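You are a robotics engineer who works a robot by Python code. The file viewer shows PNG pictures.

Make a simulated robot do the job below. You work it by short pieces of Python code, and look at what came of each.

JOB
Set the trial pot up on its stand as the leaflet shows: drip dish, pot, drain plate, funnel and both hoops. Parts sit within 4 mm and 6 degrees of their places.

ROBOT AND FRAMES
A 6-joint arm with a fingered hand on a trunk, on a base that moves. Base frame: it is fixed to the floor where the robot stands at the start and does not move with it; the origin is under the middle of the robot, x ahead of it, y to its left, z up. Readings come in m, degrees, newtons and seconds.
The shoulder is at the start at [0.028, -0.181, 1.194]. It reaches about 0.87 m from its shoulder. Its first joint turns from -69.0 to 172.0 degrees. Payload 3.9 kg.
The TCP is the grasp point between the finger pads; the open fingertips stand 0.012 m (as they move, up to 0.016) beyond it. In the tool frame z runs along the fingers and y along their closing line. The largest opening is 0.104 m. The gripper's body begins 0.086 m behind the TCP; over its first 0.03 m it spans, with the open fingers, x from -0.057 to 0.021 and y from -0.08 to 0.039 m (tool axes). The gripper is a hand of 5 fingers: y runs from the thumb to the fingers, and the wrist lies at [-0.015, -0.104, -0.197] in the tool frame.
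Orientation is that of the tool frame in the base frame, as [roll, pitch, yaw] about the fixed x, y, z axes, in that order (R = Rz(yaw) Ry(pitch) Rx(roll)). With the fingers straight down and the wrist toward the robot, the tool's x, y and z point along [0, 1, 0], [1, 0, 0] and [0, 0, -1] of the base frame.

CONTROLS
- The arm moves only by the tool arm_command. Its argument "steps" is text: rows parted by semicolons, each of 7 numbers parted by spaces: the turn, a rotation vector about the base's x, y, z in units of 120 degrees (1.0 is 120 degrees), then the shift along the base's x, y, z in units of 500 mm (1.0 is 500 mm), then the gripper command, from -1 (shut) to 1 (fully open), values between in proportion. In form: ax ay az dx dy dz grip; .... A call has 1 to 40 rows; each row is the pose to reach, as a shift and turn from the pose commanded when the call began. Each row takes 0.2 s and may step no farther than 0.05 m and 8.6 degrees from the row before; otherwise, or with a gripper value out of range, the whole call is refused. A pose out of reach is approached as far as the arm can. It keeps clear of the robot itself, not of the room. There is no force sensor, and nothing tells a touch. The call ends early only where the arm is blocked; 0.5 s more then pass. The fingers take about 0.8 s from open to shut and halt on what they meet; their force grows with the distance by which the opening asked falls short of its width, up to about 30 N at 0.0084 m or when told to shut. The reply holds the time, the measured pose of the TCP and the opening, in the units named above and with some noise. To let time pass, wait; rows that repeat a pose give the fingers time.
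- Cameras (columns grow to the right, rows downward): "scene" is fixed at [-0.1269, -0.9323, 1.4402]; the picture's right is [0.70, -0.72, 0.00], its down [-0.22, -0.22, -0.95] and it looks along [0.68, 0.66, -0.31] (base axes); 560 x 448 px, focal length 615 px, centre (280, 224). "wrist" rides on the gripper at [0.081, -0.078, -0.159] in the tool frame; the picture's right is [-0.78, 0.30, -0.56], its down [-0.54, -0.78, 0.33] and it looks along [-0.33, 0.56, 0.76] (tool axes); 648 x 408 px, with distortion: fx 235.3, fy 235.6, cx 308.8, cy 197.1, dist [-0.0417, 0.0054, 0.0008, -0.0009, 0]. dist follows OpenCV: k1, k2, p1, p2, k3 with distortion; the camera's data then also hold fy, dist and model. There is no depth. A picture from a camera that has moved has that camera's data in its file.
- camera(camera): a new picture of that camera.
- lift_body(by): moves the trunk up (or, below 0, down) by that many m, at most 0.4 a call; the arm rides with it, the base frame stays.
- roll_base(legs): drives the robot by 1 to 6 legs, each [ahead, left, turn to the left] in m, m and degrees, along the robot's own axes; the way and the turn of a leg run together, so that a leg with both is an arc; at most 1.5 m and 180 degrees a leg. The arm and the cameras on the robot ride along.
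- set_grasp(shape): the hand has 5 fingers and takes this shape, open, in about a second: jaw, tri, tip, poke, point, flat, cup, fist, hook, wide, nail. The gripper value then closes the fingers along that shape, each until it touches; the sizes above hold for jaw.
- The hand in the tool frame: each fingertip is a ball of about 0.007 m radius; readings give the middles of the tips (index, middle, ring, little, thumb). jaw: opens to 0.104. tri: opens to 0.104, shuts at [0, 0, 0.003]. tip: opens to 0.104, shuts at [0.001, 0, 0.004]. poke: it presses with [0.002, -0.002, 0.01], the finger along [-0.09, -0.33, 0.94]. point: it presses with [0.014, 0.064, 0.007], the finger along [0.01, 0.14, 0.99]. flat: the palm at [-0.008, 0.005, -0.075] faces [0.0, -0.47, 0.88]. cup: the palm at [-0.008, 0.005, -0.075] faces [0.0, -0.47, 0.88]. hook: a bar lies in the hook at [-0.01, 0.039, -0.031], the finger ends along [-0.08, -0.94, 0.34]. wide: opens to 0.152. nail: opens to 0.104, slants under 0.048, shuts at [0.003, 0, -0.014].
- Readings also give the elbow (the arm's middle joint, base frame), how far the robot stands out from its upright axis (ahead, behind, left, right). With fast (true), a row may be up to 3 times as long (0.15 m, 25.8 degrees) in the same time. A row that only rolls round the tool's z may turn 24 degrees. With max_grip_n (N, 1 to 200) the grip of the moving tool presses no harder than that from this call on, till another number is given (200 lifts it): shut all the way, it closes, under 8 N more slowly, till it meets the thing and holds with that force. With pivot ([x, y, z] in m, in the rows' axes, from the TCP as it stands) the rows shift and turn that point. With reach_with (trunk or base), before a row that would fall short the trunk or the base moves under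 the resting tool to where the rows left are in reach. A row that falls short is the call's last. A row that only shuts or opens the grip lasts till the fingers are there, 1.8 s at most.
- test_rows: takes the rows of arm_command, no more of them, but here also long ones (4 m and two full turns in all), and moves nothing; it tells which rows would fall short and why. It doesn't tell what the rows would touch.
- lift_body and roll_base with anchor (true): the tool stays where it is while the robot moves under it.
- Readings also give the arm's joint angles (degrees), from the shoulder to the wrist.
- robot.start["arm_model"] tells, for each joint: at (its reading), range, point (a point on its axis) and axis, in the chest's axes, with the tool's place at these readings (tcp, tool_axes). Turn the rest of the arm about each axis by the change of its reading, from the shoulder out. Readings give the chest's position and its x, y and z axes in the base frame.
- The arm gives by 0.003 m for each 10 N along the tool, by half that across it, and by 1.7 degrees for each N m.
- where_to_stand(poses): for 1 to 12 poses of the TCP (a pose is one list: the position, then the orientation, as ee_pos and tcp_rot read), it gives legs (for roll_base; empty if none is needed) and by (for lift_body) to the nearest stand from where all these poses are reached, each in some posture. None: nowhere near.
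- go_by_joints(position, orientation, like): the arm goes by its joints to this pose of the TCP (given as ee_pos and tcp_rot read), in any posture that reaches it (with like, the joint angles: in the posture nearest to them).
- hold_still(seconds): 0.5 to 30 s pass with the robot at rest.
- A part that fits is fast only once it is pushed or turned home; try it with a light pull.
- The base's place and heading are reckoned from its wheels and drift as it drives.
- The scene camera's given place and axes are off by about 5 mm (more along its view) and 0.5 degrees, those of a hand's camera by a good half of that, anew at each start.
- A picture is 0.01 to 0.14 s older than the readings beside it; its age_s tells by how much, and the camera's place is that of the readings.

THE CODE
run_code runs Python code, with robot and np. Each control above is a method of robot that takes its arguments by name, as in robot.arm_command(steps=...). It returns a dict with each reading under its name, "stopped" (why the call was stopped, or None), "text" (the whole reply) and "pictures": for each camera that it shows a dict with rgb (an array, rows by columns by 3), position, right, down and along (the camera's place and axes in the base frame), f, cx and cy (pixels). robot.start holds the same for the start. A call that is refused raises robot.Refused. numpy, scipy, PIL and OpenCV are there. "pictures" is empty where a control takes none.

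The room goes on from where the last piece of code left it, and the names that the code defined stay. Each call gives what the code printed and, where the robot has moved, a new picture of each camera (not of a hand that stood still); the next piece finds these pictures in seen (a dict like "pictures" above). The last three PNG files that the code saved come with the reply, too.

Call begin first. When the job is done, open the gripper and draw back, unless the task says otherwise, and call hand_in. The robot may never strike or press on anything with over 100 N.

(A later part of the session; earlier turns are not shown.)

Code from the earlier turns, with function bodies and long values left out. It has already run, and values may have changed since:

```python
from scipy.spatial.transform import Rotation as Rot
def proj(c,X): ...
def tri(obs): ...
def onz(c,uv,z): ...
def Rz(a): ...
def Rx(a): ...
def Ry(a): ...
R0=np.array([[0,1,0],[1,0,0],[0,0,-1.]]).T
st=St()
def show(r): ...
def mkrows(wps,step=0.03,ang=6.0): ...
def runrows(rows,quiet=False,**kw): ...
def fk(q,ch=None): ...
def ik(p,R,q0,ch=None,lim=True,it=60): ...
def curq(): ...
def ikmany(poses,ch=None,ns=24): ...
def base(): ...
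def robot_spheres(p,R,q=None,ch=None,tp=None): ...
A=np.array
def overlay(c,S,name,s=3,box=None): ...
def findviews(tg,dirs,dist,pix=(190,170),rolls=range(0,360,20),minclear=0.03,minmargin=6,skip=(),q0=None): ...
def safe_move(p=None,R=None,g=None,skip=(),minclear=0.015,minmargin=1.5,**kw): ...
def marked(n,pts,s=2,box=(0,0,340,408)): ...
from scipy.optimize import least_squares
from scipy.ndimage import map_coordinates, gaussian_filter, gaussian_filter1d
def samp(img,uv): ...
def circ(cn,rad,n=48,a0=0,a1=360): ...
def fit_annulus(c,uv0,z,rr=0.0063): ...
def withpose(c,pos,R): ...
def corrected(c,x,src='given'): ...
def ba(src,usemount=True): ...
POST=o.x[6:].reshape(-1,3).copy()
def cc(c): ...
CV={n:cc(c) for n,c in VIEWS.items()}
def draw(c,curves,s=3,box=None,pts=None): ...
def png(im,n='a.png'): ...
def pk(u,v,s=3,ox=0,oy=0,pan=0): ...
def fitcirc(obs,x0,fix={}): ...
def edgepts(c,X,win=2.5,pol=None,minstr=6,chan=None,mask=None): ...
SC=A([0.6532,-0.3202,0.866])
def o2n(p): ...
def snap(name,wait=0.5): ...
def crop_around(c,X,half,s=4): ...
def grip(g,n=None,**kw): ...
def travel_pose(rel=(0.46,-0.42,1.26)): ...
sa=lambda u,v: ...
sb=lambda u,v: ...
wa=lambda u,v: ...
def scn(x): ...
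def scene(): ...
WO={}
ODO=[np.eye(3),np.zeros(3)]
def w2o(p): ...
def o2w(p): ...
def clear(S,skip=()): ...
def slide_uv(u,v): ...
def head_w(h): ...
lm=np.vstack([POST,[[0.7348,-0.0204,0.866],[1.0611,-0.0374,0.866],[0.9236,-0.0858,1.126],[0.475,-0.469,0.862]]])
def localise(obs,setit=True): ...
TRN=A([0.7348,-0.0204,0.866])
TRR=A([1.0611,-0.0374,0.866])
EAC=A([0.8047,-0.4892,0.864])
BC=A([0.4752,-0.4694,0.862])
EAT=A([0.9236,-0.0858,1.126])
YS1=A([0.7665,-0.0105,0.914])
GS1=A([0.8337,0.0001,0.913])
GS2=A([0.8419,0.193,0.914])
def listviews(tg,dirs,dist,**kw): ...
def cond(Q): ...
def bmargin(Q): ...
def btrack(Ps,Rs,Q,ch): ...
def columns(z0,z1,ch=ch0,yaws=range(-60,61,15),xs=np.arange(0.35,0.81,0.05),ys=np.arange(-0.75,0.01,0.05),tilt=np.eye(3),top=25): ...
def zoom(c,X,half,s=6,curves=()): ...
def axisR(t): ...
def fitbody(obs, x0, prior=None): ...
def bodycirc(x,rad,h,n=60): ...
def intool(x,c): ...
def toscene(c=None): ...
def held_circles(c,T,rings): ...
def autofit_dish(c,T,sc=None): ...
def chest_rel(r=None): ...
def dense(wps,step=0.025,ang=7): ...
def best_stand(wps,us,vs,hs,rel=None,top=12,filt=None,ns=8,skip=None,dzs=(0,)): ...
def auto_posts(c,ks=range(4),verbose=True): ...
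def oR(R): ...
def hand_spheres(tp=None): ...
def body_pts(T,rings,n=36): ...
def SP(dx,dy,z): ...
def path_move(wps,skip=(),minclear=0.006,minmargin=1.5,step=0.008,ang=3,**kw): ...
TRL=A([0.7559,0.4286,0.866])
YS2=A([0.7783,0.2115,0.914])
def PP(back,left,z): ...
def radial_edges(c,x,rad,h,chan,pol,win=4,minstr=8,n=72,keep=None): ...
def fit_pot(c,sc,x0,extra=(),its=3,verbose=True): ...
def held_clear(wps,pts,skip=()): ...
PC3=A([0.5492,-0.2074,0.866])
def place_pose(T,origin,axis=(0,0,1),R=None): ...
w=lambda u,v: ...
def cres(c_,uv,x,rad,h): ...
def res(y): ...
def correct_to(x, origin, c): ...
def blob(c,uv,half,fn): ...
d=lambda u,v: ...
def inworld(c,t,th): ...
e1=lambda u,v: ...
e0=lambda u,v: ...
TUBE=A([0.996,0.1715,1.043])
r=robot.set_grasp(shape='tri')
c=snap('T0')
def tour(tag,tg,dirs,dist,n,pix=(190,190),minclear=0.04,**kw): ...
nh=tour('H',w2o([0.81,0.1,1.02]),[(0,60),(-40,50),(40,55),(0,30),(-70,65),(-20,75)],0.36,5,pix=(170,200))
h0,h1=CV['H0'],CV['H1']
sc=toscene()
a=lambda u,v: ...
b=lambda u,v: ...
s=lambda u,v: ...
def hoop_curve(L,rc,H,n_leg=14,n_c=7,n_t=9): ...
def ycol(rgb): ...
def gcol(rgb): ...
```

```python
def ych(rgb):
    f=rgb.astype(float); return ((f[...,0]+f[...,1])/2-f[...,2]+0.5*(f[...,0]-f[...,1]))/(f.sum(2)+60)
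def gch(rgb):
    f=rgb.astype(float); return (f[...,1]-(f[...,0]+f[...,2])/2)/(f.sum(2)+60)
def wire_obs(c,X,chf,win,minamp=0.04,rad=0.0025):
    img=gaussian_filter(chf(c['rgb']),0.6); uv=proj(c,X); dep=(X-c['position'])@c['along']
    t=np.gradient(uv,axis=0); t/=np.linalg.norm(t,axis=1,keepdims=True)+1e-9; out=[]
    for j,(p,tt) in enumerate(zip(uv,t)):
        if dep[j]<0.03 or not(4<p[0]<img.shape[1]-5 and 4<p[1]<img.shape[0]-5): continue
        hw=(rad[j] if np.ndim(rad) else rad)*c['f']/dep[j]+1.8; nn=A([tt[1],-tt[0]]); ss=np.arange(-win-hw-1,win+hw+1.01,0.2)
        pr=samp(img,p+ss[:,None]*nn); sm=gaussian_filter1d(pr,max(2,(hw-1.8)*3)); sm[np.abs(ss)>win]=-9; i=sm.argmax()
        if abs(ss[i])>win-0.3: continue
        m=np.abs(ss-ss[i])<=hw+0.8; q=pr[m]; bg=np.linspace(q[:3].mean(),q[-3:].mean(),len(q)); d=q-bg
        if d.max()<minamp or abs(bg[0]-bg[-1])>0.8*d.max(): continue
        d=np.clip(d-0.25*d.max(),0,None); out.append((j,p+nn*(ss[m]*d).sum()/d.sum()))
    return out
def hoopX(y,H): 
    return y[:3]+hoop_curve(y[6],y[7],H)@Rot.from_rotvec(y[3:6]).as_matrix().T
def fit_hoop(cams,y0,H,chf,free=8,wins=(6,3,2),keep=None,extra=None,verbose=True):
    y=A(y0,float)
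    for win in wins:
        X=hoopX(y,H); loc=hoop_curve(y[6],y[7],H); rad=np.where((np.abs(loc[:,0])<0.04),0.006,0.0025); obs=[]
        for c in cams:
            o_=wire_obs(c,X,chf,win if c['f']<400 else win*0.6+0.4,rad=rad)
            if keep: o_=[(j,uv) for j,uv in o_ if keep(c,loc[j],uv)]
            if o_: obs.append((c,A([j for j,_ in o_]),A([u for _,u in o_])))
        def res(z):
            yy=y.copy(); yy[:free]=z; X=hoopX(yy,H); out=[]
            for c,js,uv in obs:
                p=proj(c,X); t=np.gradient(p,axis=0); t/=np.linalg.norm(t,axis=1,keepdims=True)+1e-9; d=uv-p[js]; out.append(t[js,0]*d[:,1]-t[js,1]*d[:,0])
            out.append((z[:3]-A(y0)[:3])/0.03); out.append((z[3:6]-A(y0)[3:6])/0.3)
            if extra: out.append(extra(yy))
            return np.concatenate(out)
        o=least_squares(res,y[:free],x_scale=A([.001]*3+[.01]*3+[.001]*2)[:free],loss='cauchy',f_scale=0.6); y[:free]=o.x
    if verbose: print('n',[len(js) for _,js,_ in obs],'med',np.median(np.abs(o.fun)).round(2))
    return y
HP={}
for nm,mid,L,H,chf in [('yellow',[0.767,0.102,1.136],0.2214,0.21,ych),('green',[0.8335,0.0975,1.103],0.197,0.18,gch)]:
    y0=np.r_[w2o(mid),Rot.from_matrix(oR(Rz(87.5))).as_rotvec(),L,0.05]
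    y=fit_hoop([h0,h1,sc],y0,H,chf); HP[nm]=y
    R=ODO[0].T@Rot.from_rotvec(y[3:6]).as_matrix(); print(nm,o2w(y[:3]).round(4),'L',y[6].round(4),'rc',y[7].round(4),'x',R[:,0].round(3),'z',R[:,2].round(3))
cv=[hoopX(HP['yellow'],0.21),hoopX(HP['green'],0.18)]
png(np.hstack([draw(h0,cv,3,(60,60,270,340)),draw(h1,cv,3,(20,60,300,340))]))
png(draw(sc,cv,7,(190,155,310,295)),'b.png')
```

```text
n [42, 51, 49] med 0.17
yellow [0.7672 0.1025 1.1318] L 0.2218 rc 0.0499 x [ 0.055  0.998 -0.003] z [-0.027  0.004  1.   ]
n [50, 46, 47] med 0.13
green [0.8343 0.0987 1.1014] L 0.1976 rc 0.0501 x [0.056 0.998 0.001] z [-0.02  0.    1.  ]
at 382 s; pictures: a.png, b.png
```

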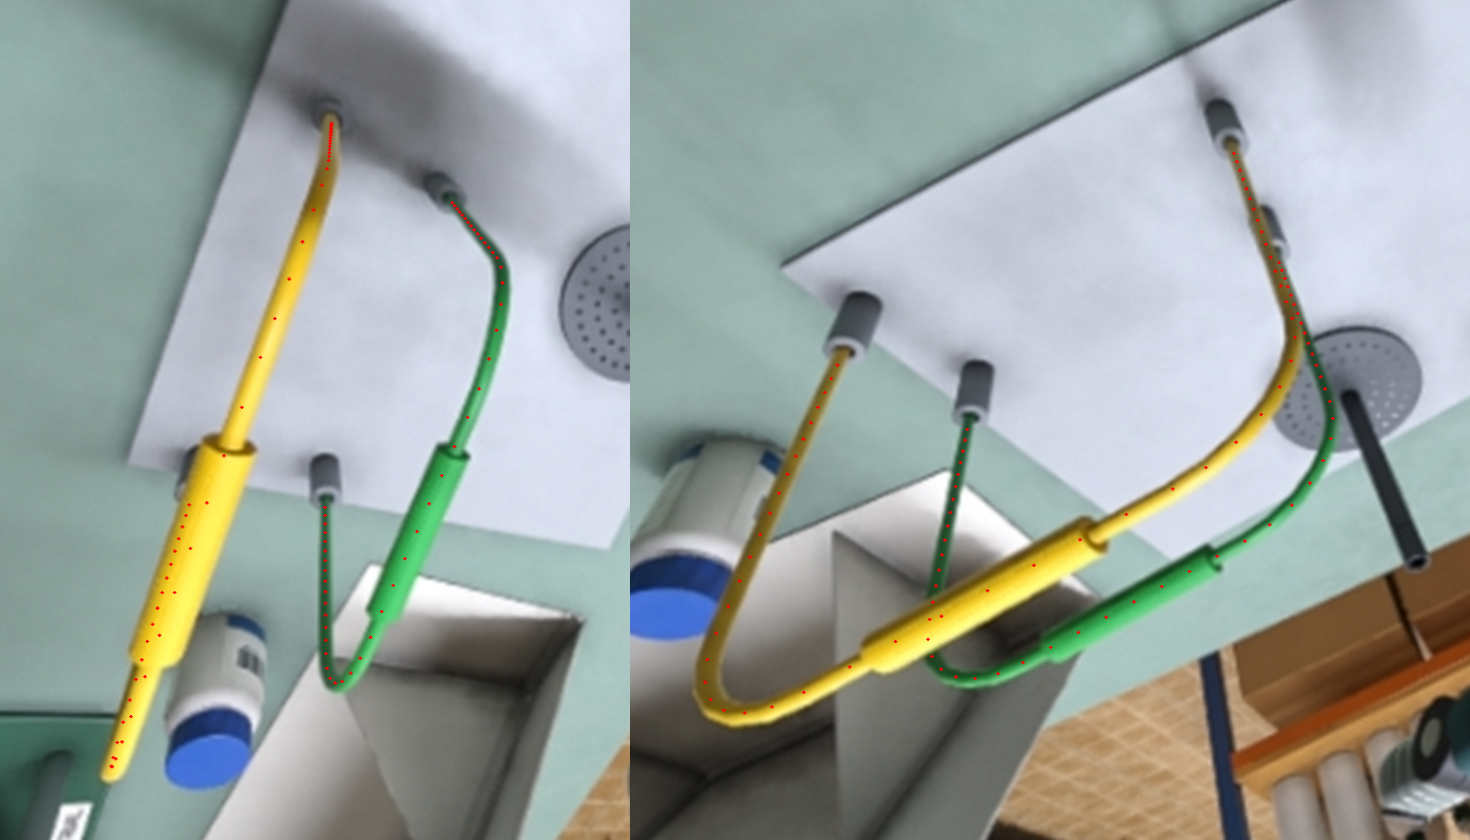

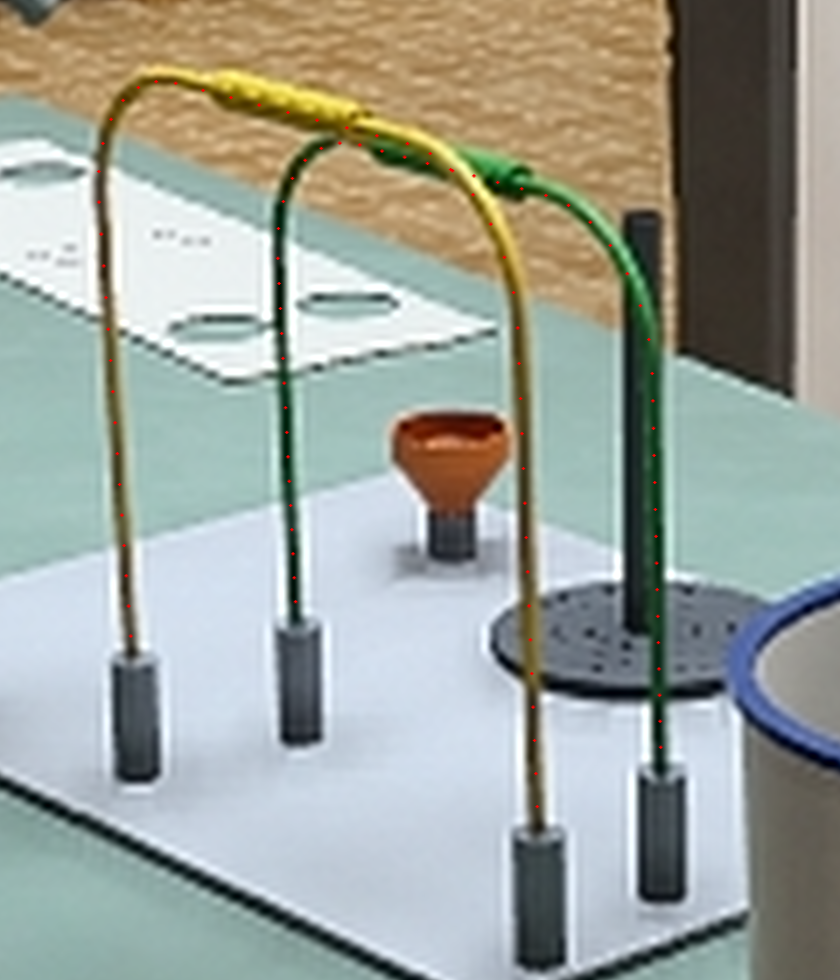

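```python
from scipy.spatial import cKDTree
def hoop_obs(Xw):
    X=np.vstack([np.linspace(a_,b_,4,endpoint=False) for a_,b_ in zip(Xw[:-1],Xw[1:])]); T=cKDTree(X); return lambda P:T.query(P)[0]-0.007
HW={}
for nm,H in [('yellow',0.26),('green',0.23)]:
    y=HP[nm].copy(); y[:3]=o2w(y[:3]); y[3:6]=Rot.from_matrix(ODO[0].T@Rot.from_rotvec(y[3:6]).as_matrix()).as_rotvec(); HW[nm]=y; WO[nm]=hoop_obs(hoopX(y,H))
TUBE=A([0.9972,0.1705,1.042])
show(st.last)
for hd in [-70,-55,-45,-30]:
  for roll in [0,-15,15]:
    Rg=oR(Rz(hd)@Rx(roll)@R0); print(hd,roll,end=' ')
    so=[q for q in ikmany([(w2o(TUBE+A([0,0,-0.022])),Rg)],None,30)[0] if q[1]>80 and q[4]>0]
    print([(q.round(0).astype(int).tolist(),clear(robot_spheres(w2o(TUBE+A([0,0,-0.022])),Rg,q),('tube',))[0]) for q in so])
```

```text
t 381.7 pos [0.7374, 0.2332, 1.1861] rot [-124.6, 24.7, -152.4] open 0.1018 J [-12.3, 134.6, 0.0, 136.3, 82.3, -64.7, 2.5] base [0.19, 0.1853, 55.7] stopped None
-70 0 [([-62, 137, 0, 75, 109, -61, 135], (0.092, 'green'))]
-70 -15 []
-70 15 [([-52, 126, 0, 92, 80, -60, 163], (0.043, 'yellow'))]
-55 0 [([-55, 130, 0, 85, 91, -57, 134], (0.065, 'green'))]
-55 -15 []
-55 15 [([-45, 115, 0, 97, 62, -60, 155], (0.018, 'yellow'))]
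-45 0 [([-51, 124, 0, 90, 79, -56, 131], (0.05, 'green'))]
-45 -15 [([-63, 138, 0, 74, 106, -59, 109], (0.09, 'green'))]
-45 15 [([-40, 107, 0, 99, 52, -60, 145], (0.009, 'yellow'))]
-30 0 [([-44, 115, 0, 94, 64, -55, 122], (0.032, 'green'))]
-30 -15 [([-56, 131, 0, 84, 86, -55, 108], (0.062, 'green'))]
-30 15 [([-26, 90, 0, 99, 41, -61, 121], (0.005, 'yellow'))]
at 382 s; pictures: none, as the robot has not moved
```

```python
RT=oR(Rz(-55)@R0)
path_move([(w2o([0.86,0.22,1.27]),oR(Rz(10)@Ry(-15)@R0)),(w2o([0.95,0.17,1.24]),oR(Rz(-45)@R0))],minclear=0.04,step=0.025,ang=6)
snap('T1')
path_move([(w2o(TUBE+A([0,0,0.1])),RT)],minclear=0.04,step=0.02,ang=5); snap('T2')
grip(-0.2)
path_move([(w2o(TUBE+A([0,0,0.035])),RT)],minclear=0.02,step=0.015,ang=5); snap('T3')
zs=[zoom(CV[n],w2o(TUBE),30,9,[circ(w2o(TUBE),0.0075,12)]) for n in ['T1','T2','T3']]; print([z_[1] for z_ in zs]); png(np.hstack([z_[0] for z_ in zs]))
overlay(toscene(),robot_spheres(st.p,st.R,curq()),'b.png',4,(60,0,360,280))
```

```text
margin -99 maxstep 15 clear (0.005, 'yellow') end [  51.   46.    0.   87.   -8. -130.   59.]
Traceback (most recent call last):
  File "code97", line 3, in <module>
    path_move([(w2o([0.86,0.22,1.27]),oR(Rz(10)@Ry(-15)@R0)),(w2o([0.95,0.17,1.24]),oR(Rz(-45)@R0))],minclear=0.04,step=0.025,ang=6)
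    ~~~~~~~~~^^^^^^^^^^^^^^^^^^^^^^^^^^^^^^^^^^^^^^^^^^^^^^^^^^^^^^^^^^^^^^^^^^^^^^^^^^^^^^^^^^^^^^^^^^^^^^^^^^^^^^^^^^^^^^^^^^^^^^^
  File "code63", line 8, in path_move
    if mm<minmargin or cc_<minclear or ms>30: raise RuntimeError('path refused')
                                              ^^^^^^^^^^^^^^^^^^^^^^^^^^^^^^^^^^
RuntimeError: path refused
at 382 s; pictures: none, as the robot has not moved
```

```python
def jrows(p,R,q0=None,filt=None,via=()):
    q0=ik(st.p,st.R,curq(),lim=False)[0]
    so=[q for q in ikmany([(A(p),R)],None,40)[0] if filt is None or filt(q)]
    if not so: raise RuntimeError('no ik')
    q1=min(so,key=lambda q:np.abs(q-q0).max()); q1=ik(p,R,q1,lim=False)[0]
    Qs=[q0]+[A(v,float) for v in via]+[q1]; Q=[]
    for qa,qb in zip(Qs[:-1],Qs[1:]):
        n=max(2,int(np.abs(qb-qa).max()/3)); Q+=[qa+(qb-qa)*s for s in np.linspace(0,1,n+1)[1:]]
    wps=[(*fk(q),st.g) for q in Q]; wps[-1]=(A(p,float),R,st.g); return wps,A(Q)
def jmove(p,R,skip=(),minclear=0.03,held=None,dry=False,**kw):
    wps,Q=jrows(p,R,**kw)
    cl=min(clear(robot_spheres(w[0],w[1],q),skip)[0] for w,q in zip(wps,Q))
    print('jmove n',len(Q),'margin %.0f cond %.3f'%(bmargin(Q).min(),cond(Q).min()),cl,Q[-1].round(0),'zmin %.3f'%min(w[0][2] for w in wps))
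    if dry: return wps,Q
    if cl[0]<minclear or bmargin(Q).min()<1.5 or cond(Q).min()<0.012: raise RuntimeError('refused')
    r=runrows(mkrows(wps,0.04,7.5))
    if st.fail: raise RuntimeError('move failed')
    return r
safe_move(st.p+A([0,0,0.06]),quiet=True)
jmove(w2o([0.95,0.17,1.24]),oR(Rz(-45)@R0))
snap('T1')
path_move([(w2o(TUBE+A([0,0,0.1])),RT)],minclear=0.04,step=0.02,ang=5); snap('T2')
grip(-0.2)
path_move([(w2o(TUBE+A([0,0,0.035])),RT)],minclear=0.02,step=0.015,ang=5); snap('T3')
zs=[zoom(CV[n],w2o(TUBE),30,9,[circ(w2o(TUBE),0.0075,12)]) for n in ['T1','T2','T3']]; print([z_[1] for z_ in zs]); png(np.hstack([z_[0] for z_ in zs]))
overlay(toscene(),robot_spheres(st.p,st.R,curq()),'b.png',4,(60,0,360,280))
```

```text
jmove n 40 margin 6 cond 0.071 (0.099, 'yellow') [-11. 121.   0. 102.  84. -88. 116.] zmin 1.240
t 391.1 pos [0.894, 0.1696, 1.2415] rot [-179.8, 0.0, 46.2] open 0.1018 J [-10.2, 121.6, 0.0, 102.4, 84.6, -88.3, 116.2] base [0.19, 0.1853, 55.7] stopped None
margin 19 maxstep 3 clear (0.1, 'tube') end [-35. 128.   0.  88.  92. -72. 124.]
t 393.4 pos [0.94, 0.1704, 1.1424] rot [-179.9, -0.2, 36.5] open 0.1018 J [-33.7, 127.2, 0.0, 89.5, 90.8, -73.4, 125.1] base [0.19, 0.1853, 55.7] stopped None
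t 396.3 pos [0.9403, 0.1687, 1.1423] rot [-179.9, -0.2, 36.5] open 0.0415 J [-33.4, 126.8, 0.0, 89.6, 90.4, -73.7, 125.0] base [0.19, 0.1853, 55.7] stopped None
margin 19 maxstep 3 clear (0.029, 'tube') end [-44. 128.   0.  88.  90. -65. 130.]
t 397.7 pos [0.9409, 0.1705, 1.0758] rot [-179.9, -0.2, 36.5] open 0.0415 J [-42.7, 126.7, 0.0, 89.3, 88.5, -66.3, 130.6] base [0.19, 0.1853, 55.7] stopped None
[(191, 205), (228, 227), (254, 217)]
at 398 s; pictures: scene, wrist, a.png, b.png
```

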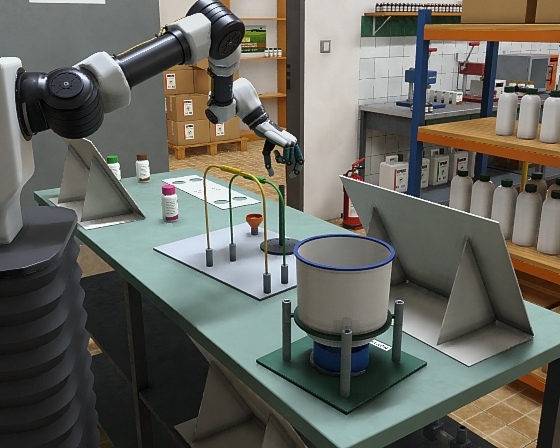

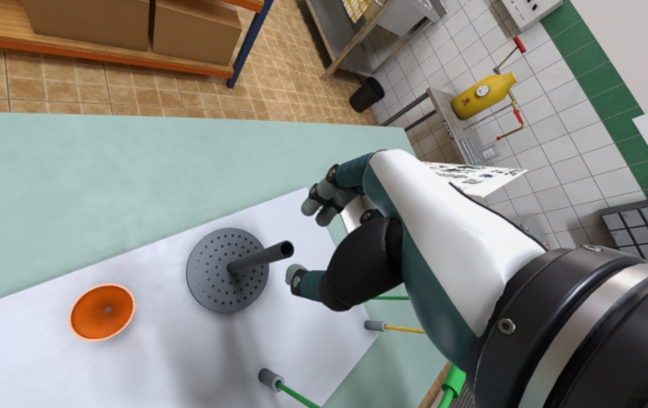

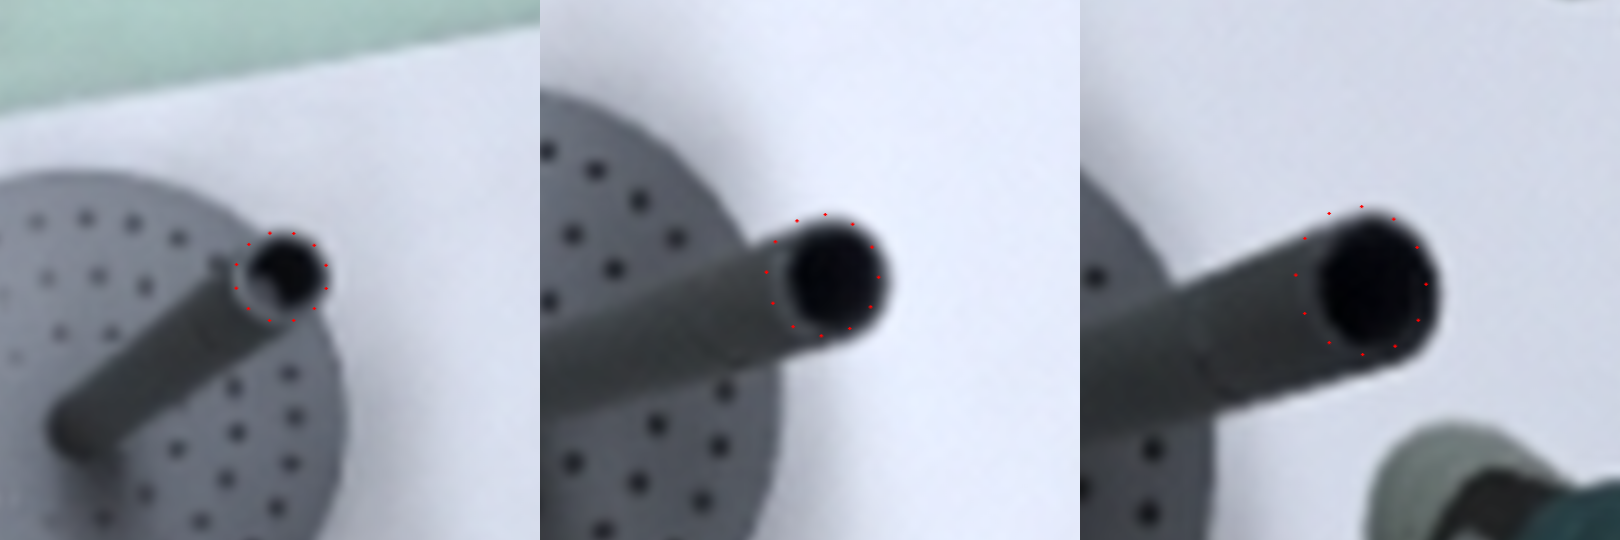

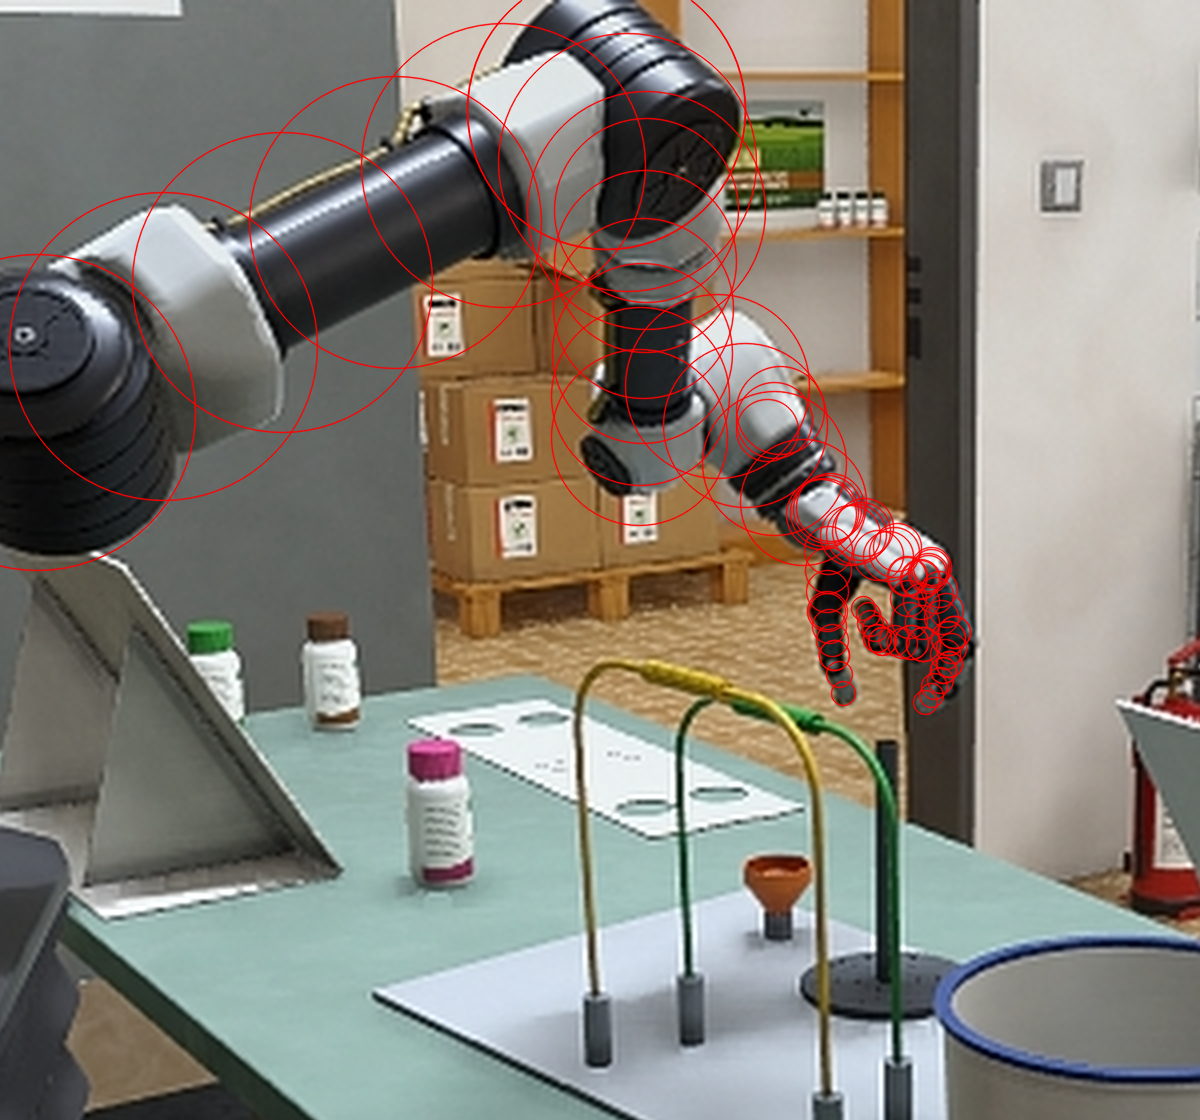

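```python
X,e=tri([(CV['T1'],pk(283,276,9,191,205)),(CV['T2'],pk(294,280,9,228,227)),(CV['T3'],pk(293,284,9,254,217)),(CV['H0'],pk(421,261,1.35)),(CV['H1'],pk(921,333,1.35,0,0,540))]); print(X,e,o2w(X))
Xt=onz(CV['T3'],pk(293,284,9,254,217),X[2]); print(Xt)
pg=Xt-A([0,0,0.02])+RT@A([0,0.001,0])
path_move([(pg+A([0,0,0.035]),RT),(pg,RT)],skip=('tube',),step=0.008)
runrows([(st.p,st.R,g) for g in np.linspace(-0.3,-1,6)]+[(st.p,st.R,-1)]*3,max_grip_n=15)
c1=snap('T4'); print(st.last['fingertips'])
path_move([(pg+A([0,0,0.03]),RT)],skip=('tube',),step=0.005)
c2=snap('T5',2); print(st.last['fingertips']); sc=toscene()
PLC=[(0.06,-0.166),(0.0075,0)]
png(np.hstack([draw(c_,[circ(Xt+A([0,0,dz-0.166]),0.06),circ(Xt+A([0,0,dz]),0.0075,12)],5,(190,170,360,330)) for c_,dz in [(c1,0),(c2,0.03)]]))
png(draw(sc,[circ(Xt+A([0,0,0.03-0.166]),0.06,30)],8,(235,140,325,265)),'b.png')
```

```text
[0.93955788 0.17087089 1.04275364] [array([-0. ,  0.3]), array([-0.8, -0.2]), array([-0.6, -0.1]), array([-1.1, -0.8]), array([-0.1,  1.5])] [0.99661394 0.17063586 1.0428941 ]
[0.93923236 0.17033308 1.04275364]
margin 12 maxstep 3 clear (0.066, 'green') end [-54. 129.   0.  86.  90. -58. 134.]
t 400.2 pos [0.9415, 0.1688, 1.0246] rot [-179.9, -0.2, 36.5] open 0.0415 J [-52.0, 128.5, 0.0, 87.2, 88.5, -59.0, 135.0] base [0.19, 0.1853, 55.7] stopped None
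t 403.1 pos [0.9411, 0.1699, 1.0236] rot [-180.0, -0.2, 36.5] open 0.0126 J [-52.1, 128.6, 0.0, 87.2, 88.5, -59.1, 134.9] base [0.19, 0.1853, 55.7] stopped None
[[0.0093, 0.0123, 0.0023], [-0.0095, 0.0117, 0.0029], [-0.0251, -0.0039, -0.066], [-0.0368, -0.0047, -0.0699], [0.0012, -0.0098, 0.0016]]
margin 15 maxstep 3 clear (0.079, 'green') end [-48. 128.   0.  87.  90. -62. 132.]
t 405.2 pos [0.94, 0.1681, 1.0529] rot [-179.9, -0.2, 36.5] open 0.0125 J [-46.5, 127.2, 0.0, 88.8, 88.0, -63.3, 132.8] base [0.19, 0.1853, 55.7] stopped None
[[0.0091, 0.0118, 0.0046], [-0.0089, 0.0111, 0.0029], [-0.0251, -0.0039, -0.066], [-0.0368, -0.0047, -0.0699], [0.0011, -0.0082, 0.0025]]
at 407 s; pictures: scene, wrist, a.png, b.png
```

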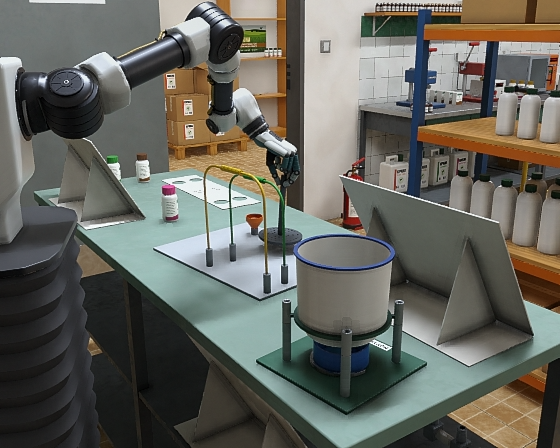

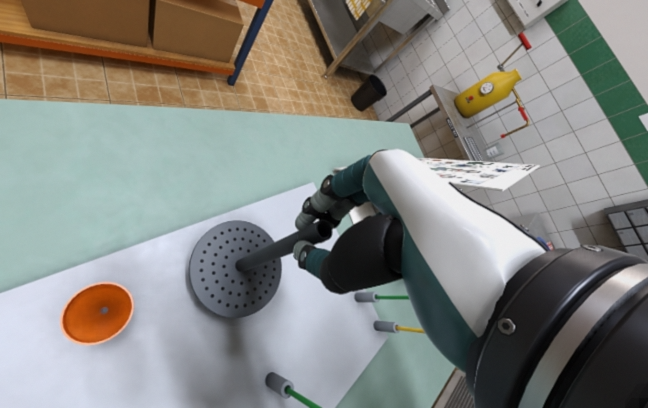

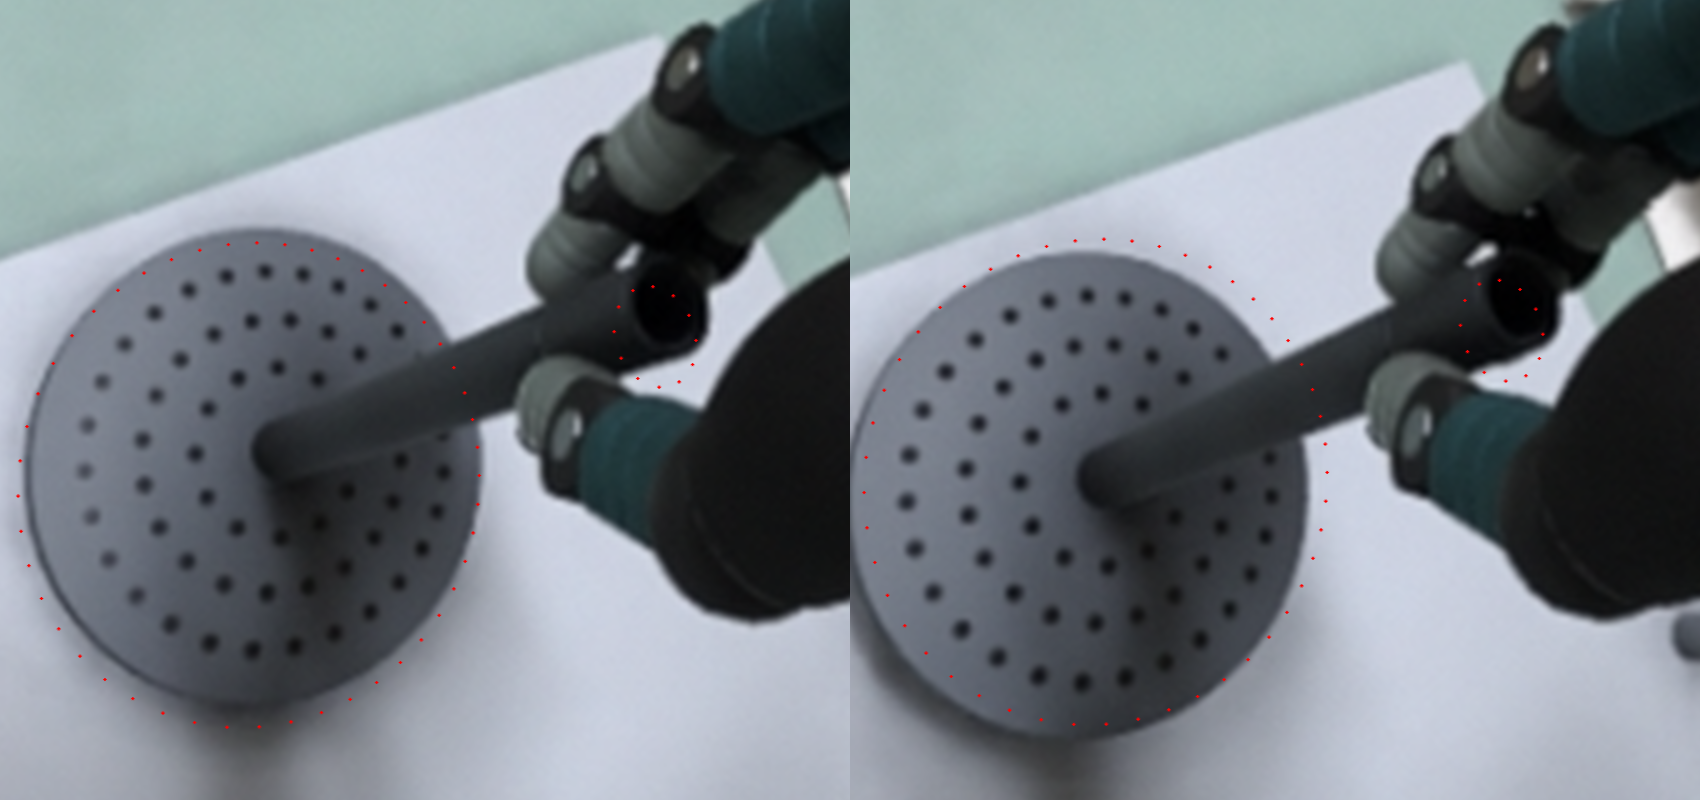

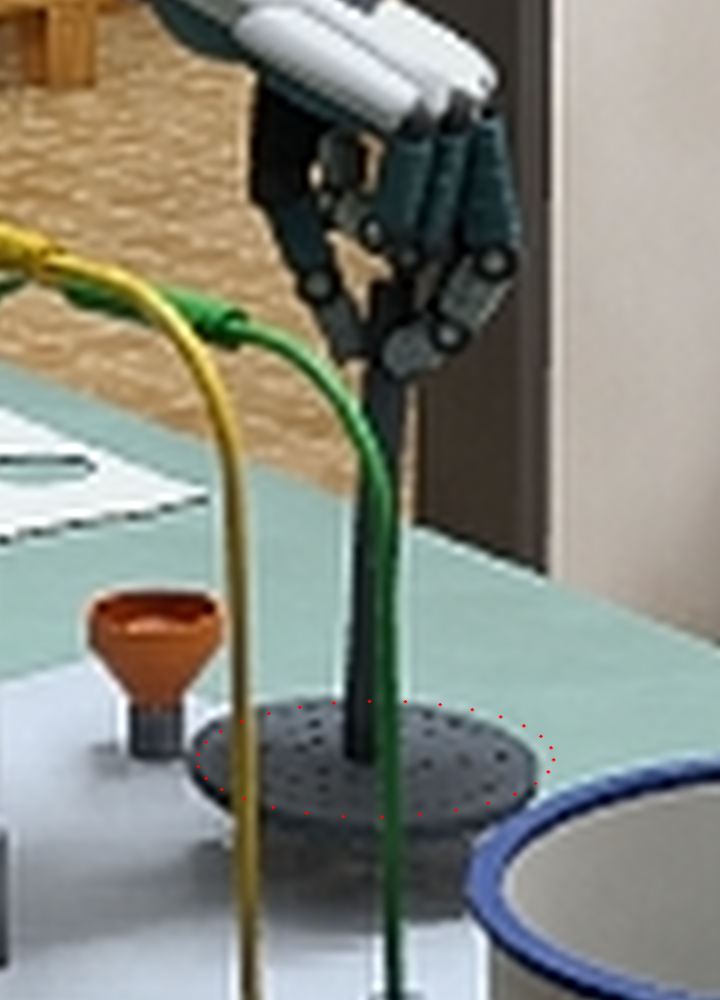

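```python
WO.pop('tube'); WO.pop('plate')
path_move([(pg+A([0,0,0.17]),RT)],step=0.015)
b=base(); Hb=Rz(b[2]); pc=np.r_[b[:2],0]+Hb@A([0.47,-0.53,1.335]); Rcarry=Hb@Rz(-40)@R0
wps=[(pg+A([0,0,0.26]),oR(Rz(-40)@R0)),(pc,Rcarry)]
PLp=np.vstack([circ([0,0,0.152],0.06),circ([0,0,0.143],0.06)])
print(held_clear(wps,PLp))
path_move(wps,step=0.015,ang=4)
c=snap('T6',1); png(draw(c,[],5,(190,170,360,330)))
for hd in [-45,-30,-15,0]:
    Rg=Rz(hd)@R0; print('hd',hd)
    _=best_stand([([*SC[:2],1.28],Rg),([*SC[:2],1.085],Rg)],[0.04,0.08,0.12,0.16,0.2],[0.0,0.1,0.15,0.2,0.25,0.3],range(-20,41,5),filt=lambda q:q[1]>80 and q[4]>0,ns=5,top=3)
```

```text
margin 18 maxstep 2 clear (0.1, 'yellow') end [-29. 129.   0.  87.  94. -77. 120.]
t 409.6 pos [0.9387, 0.1675, 1.1947] rot [-179.9, -0.3, 36.5] open 0.0116 J [-27.8, 128.2, 0.0, 88.3, 92.9, -78.3, 120.3] base [0.19, 0.1853, 55.7] stopped None
(0.091, 'green')
margin 14 maxstep 4 clear (0.173, 'green') end [ -7. 133.   0.  96. 102. -55.  57.]
t 414.0 pos [0.8932, 0.2738, 1.3353] rot [179.8, -0.2, 105.5] open 0.0116 J [-6.1, 133.6, 0.0, 96.3, 101.4, -55.1, 57.6] base [0.1899, 0.1853, 55.7] stopped None
hd -45
[0.12 0.2  5.   0.  ] m24 c0.061 [ -5 123   0 104  85 -63  76] [-25 107   0 109  54 -55  95] 
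[0.08 0.3  5.   0.  ] m23 c0.064 [-16 124   0  81  96 -54  55] [-34 112   0  88  68 -39  79] 
[ 0.04  0.3  10.    0.  ] m25 c0.056 [-18 122   0  72  98 -55  50] [-36 111   0  80  74 -38  73] 
hd -30
[0.12 0.3  0.   0.  ] m23 c0.059 [-12 124   0  86 103 -48  37] [-30 110   0  93  70 -33  61] 
[0.08 0.25 5.   0.  ] m23 c0.063 [-12 124   0  87  99 -49  44] [-30 110   0  94  67 -35  69] 
[ 0.08  0.   20.    0.  ] m23 c0.054 [ -1 124   0 115  83 -67  84] [-23 105   0 119  50 -64 101] 
hd -15
[ 0.04  0.   20.    0.  ] m21 c0.065 [ -6 126   0 105  89 -54  63] [-26 109   0 110  53 -46  85] 
[ 0.04  0.2  10.    0.  ] m22 c0.052 [-13 125   0  82 111 -46  26] [-30 110   0  90  78 -29  49] 
[0.12 0.25 0.   0.  ] m20 c0.052 [-11 127   0  90 114 -43  22] [-29 111   0  98  76 -27  47] 
hd 0
[ 0.08  0.   15.    0.  ] m18 c0.060 [ -5 129   0 110  99 -43  46] [-26 110   0 114  54 -37  72] 
[0.12 0.1  5.   0.  ] m16 c0.052 [ -6 131   0 107 111 -39  28] [-26 110   0 113  61 -30  57] 
[ 0.04  0.1  15.    0.  ] m26 c0.036 [ -5 121   0  93 106 -49  23] [-20 101   0 100  72 -37  41]
at 415 s; pictures: scene, wrist, a.png
```

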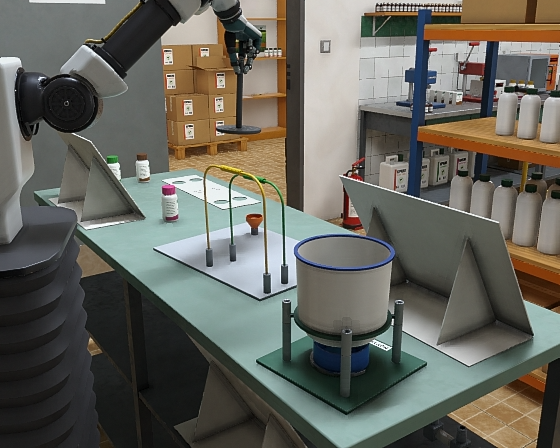

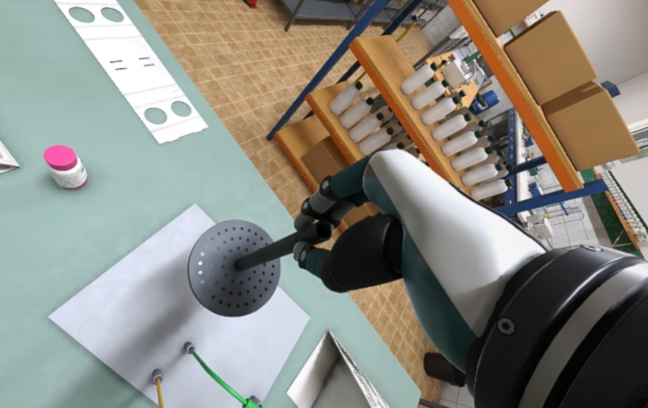

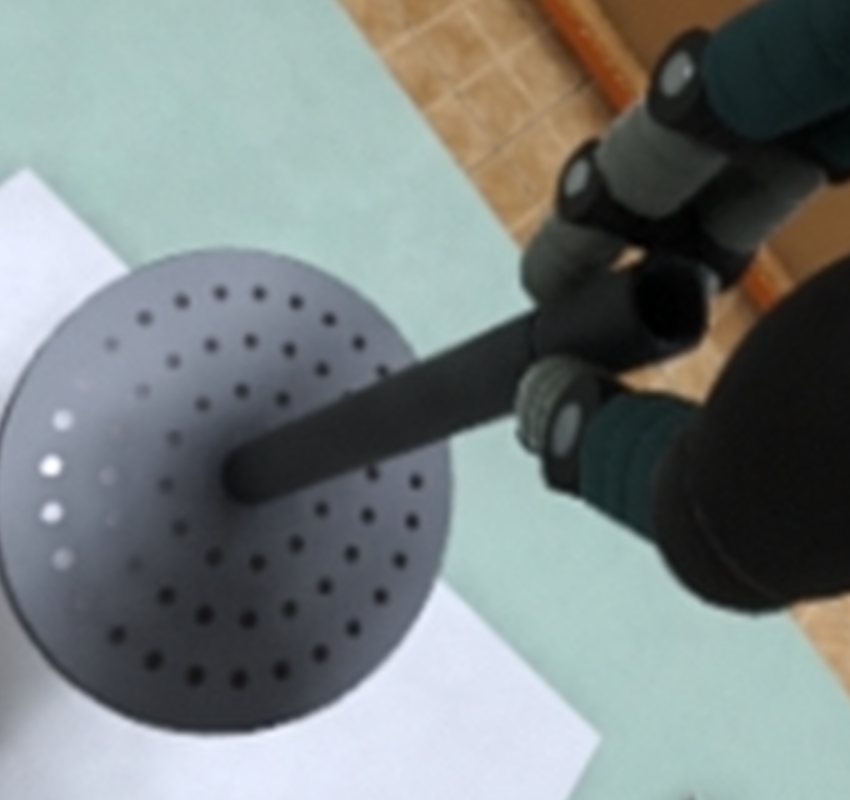

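```python
slide_uv(0.12,0.22); head_w(4)
c=snap('U0',1); sc=toscene()
png(draw(c,[w2o(lm),w2o([YS1,GS1,EAC,PC3]),w2o(circ([*SC[:2],1.082],0.081))],2.5))
```

```text
t 416.8 pos [0.8046, 0.2623, 1.3363] rot [179.7, -0.2, 106.1] open 0.0111 J [-6.0, 133.4, 0.0, 96.1, 101.7, -55.1, 56.8] base [0.0995, 0.1726, 55.8] stopped None
t 419.3 pos [0.6216, -0.3083, 1.3368] rot [179.8, -0.5, 55.9] open 0.0118 J [-5.9, 133.4, 0.0, 96.2, 101.7, -55.1, 56.9] base [0.0989, 0.174, 5.7] stopped None
at 420 s; pictures: scene, wrist, a.png
```

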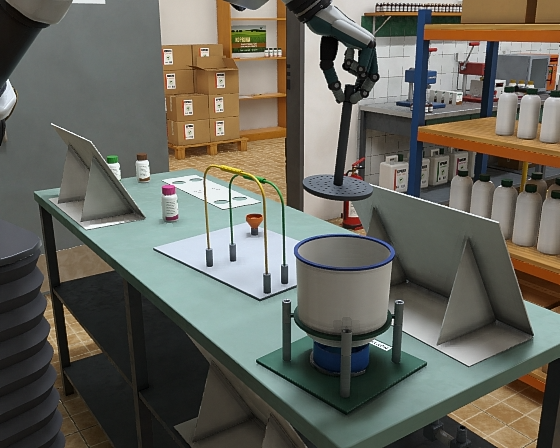

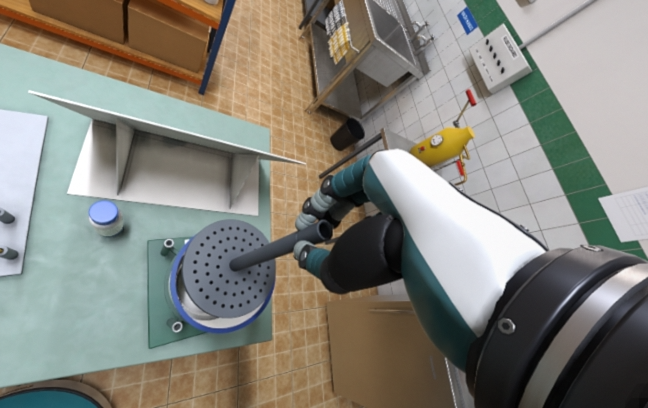

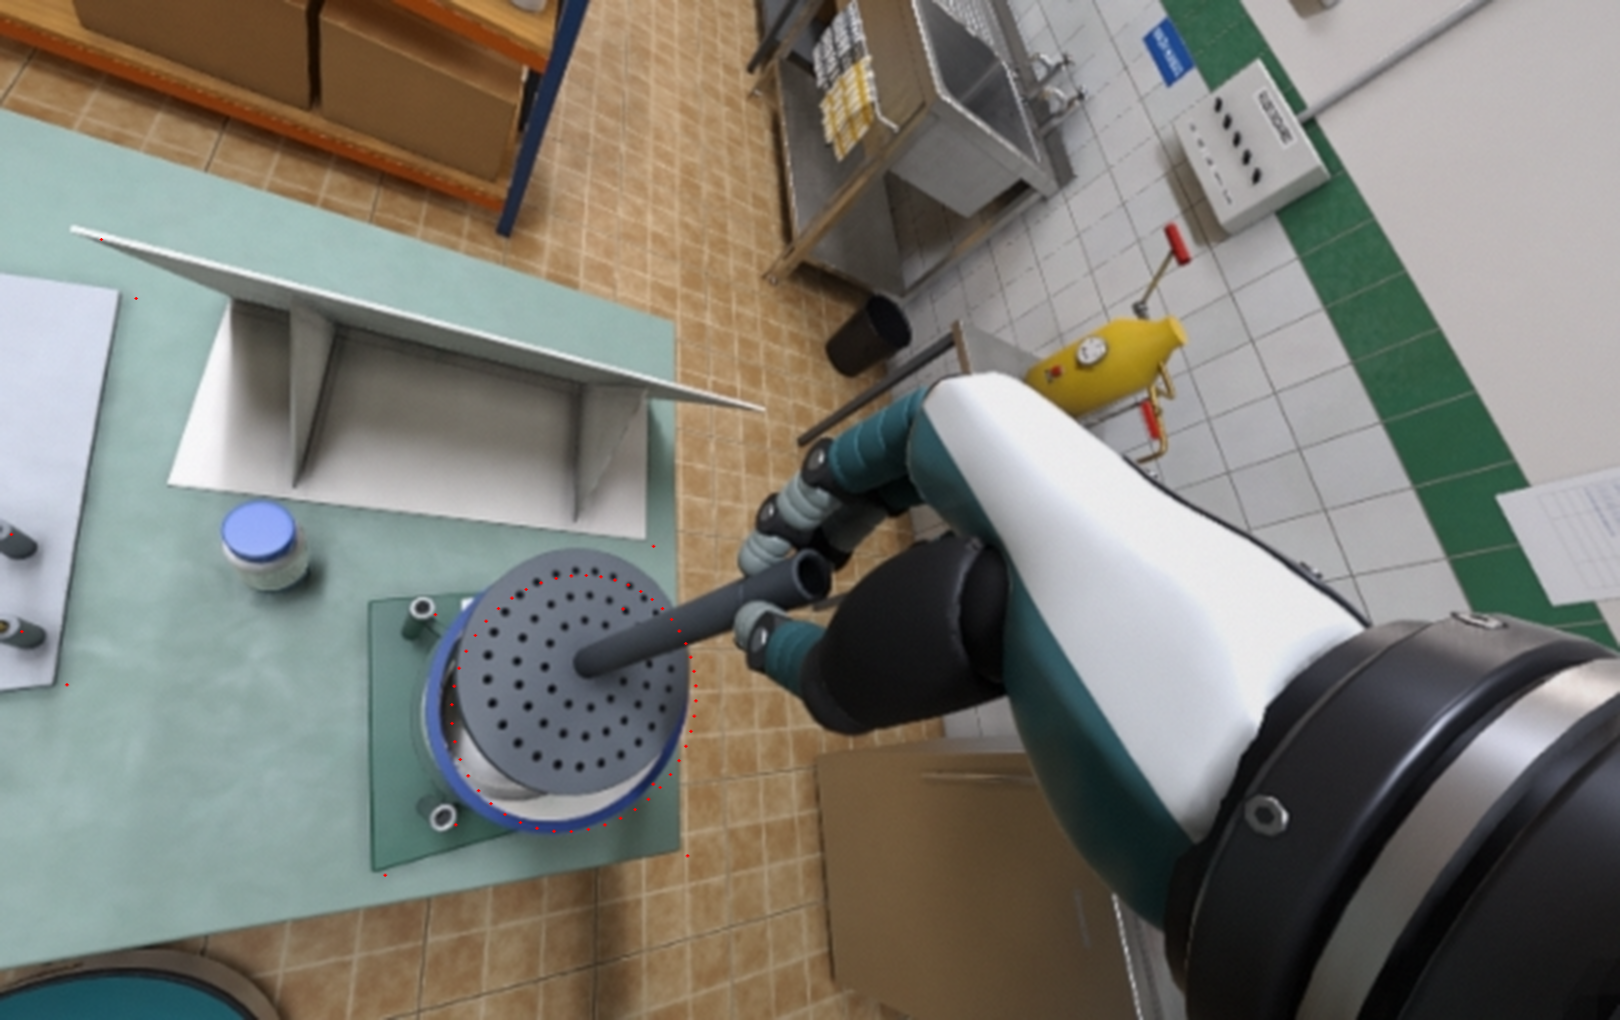

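```python
obsU=[(c,POST[2],wa(422,607)),(c,POST[3],wa(443,817)),(c,EAT,wa(70,229)),(c,BC,wa(680,850)),(c,PC3,wa(373,869)),(c,TRN,wa(54,684)),(c,TRR,wa(118,290)),(c,EAC,wa(645,539))]
localise(obsU); sc=toscene(sc)
png(np.hstack([draw(c,[],6,(175,200,345,330)),draw(sc,[],6,(290,80,390,210))]))
```

```text
odo [-0.0494 -0.0217 -0.0004] 1.93 res [-0.3  0.3  0.1  0.5  1.  -0.4  0.3 -0.7  0.6  0.4 -1.8 -1.1 -0.4  0.9
 -0.3  0.1 -0.2]
at 420 s; pictures: a.png
```

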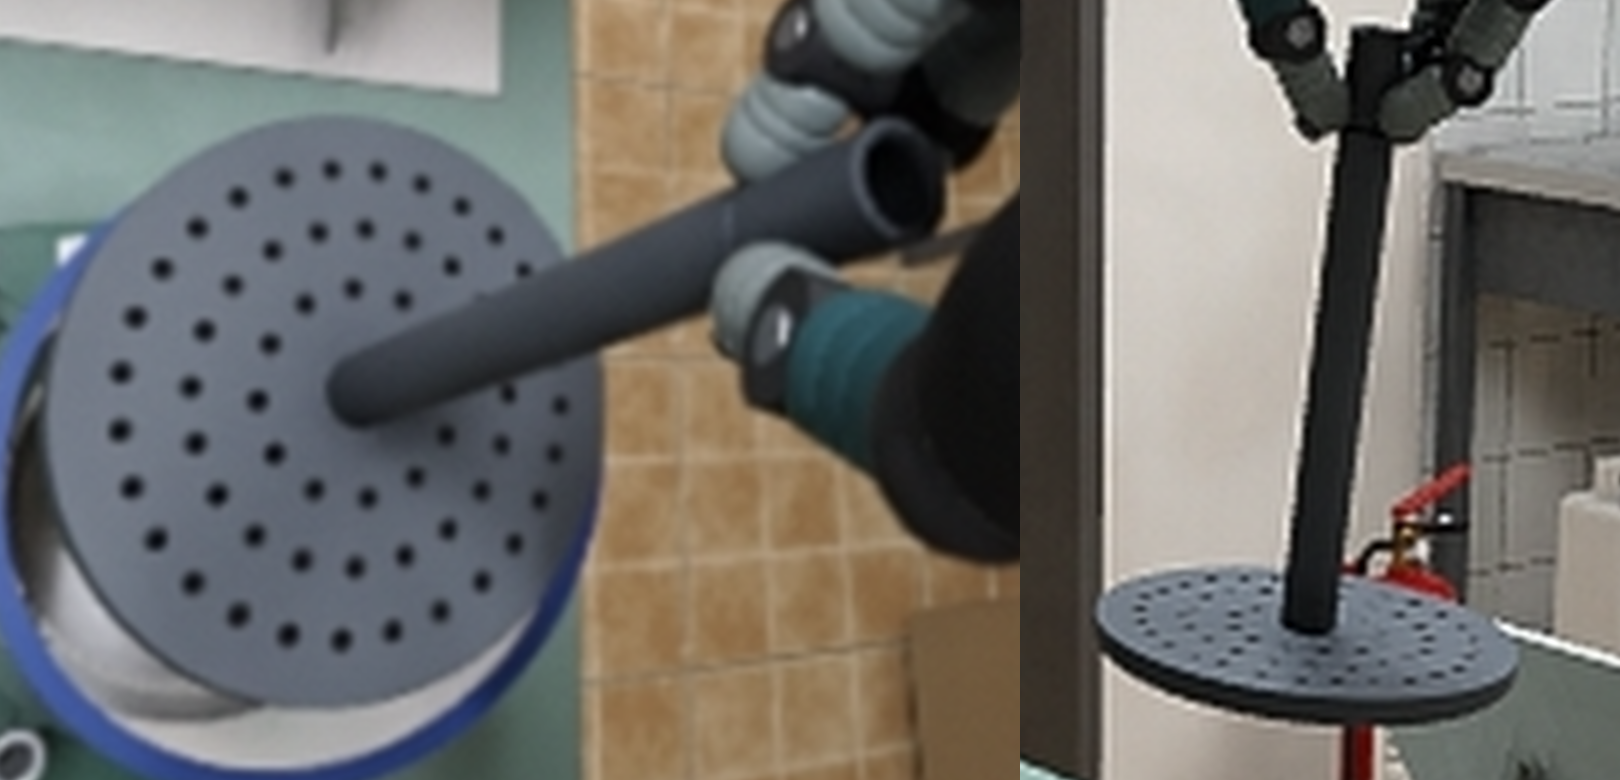

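```python
w=lambda u,v:(c,pk(u,v,6,175,200)); s=lambda u,v:(sc,pk(u,v,6,290,80,1020))
top,e=tri([w(899,179),s(1377,33)]); print(top,e)
bot,e=tri([w(358,391),s(1309,625)]); print(bot,e,np.linalg.norm(top-bot))
obs=[(*w(u,v),0.06,-0.166) for u,v in [(49,410),(350,115),(603,420),(340,708),(140,215),(140,620),(520,200),(520,620)]]+[(*s(u,v),0.06,-0.166) for u,v in [(1097,608),(1240,566),(1519,660),(1370,698)]]+[(*w(u,v),0.0075,0) for u,v in [(853,170),(893,119),(945,185),(905,240)]]
ax=(top-bot)/np.linalg.norm(top-bot)
def pri(x): return (x[:3]-top)/0.0007
x,e=fitbody(obs,np.r_[top,Rot.align_vectors([ax],[[0,0,1]])[0].as_rotvec()[:2]],pri); print(e.round(1),np.degrees(x[3:]),x[:3]+axisR(x[3:])@A([0,0,-0.166])-bot)
PLT=intool(x,c); print(PLT)
PCW=SC+A([-0.0004,0.0007,0])
p,R=correct_to(x,w2o([*PCW[:2],1.082+0.173+0.015]),c)
path_move([(p,R)],step=0.012,ang=1.5)
c=snap('U1',1); sc=toscene()
cv=held_circles(c,PLT,[(0.06,-0.166),(0.0075,0)])
png(np.hstack([draw(c,cv+[w2o(circ([*PCW[:2],1.082],0.081)),w2o(POST)],5,(155,190,345,350)),draw(sc,cv,5,(285,125,405,285))]))
```

```text
[ 0.62496085 -0.31353935  1.35317193] [array([-0.8,  0.9]), array([ 0.5, -0.3])]
[ 0.62123946 -0.29588165  1.18960135] [array([ 0.3, -0.3]), array([-0.3,  0.1])] 0.1645629940078684
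[ 0.2  0.1 -0.7  0.1 -2.  -1.6 -0.9 -0.4 -0.3 -0.  -0.7 -0.5  0.1  1.
  0.9  0.2] [5.96363249 1.49117629] [-0.00027829 -0.0008312  -0.00109269]
(array([-0.00288113,  0.00599531, -0.01774351]), array([-0.06812831,  0.08309806, -0.99420986]))
margin 17 maxstep 6 clear (0.169, 'pot') end [ -3. 113.   0. 109.  70. -64.  70.]
t 422.4 pos [0.6109, -0.3162, 1.2495] rot [175.2, 3.7, 55.7] open 0.0104 J [-2.8, 113.8, 0.0, 109.9, 70.0, -63.9, 70.8] base [0.0989, 0.174, 5.7] stopped None
at 423 s; pictures: scene, wrist, a.png
```

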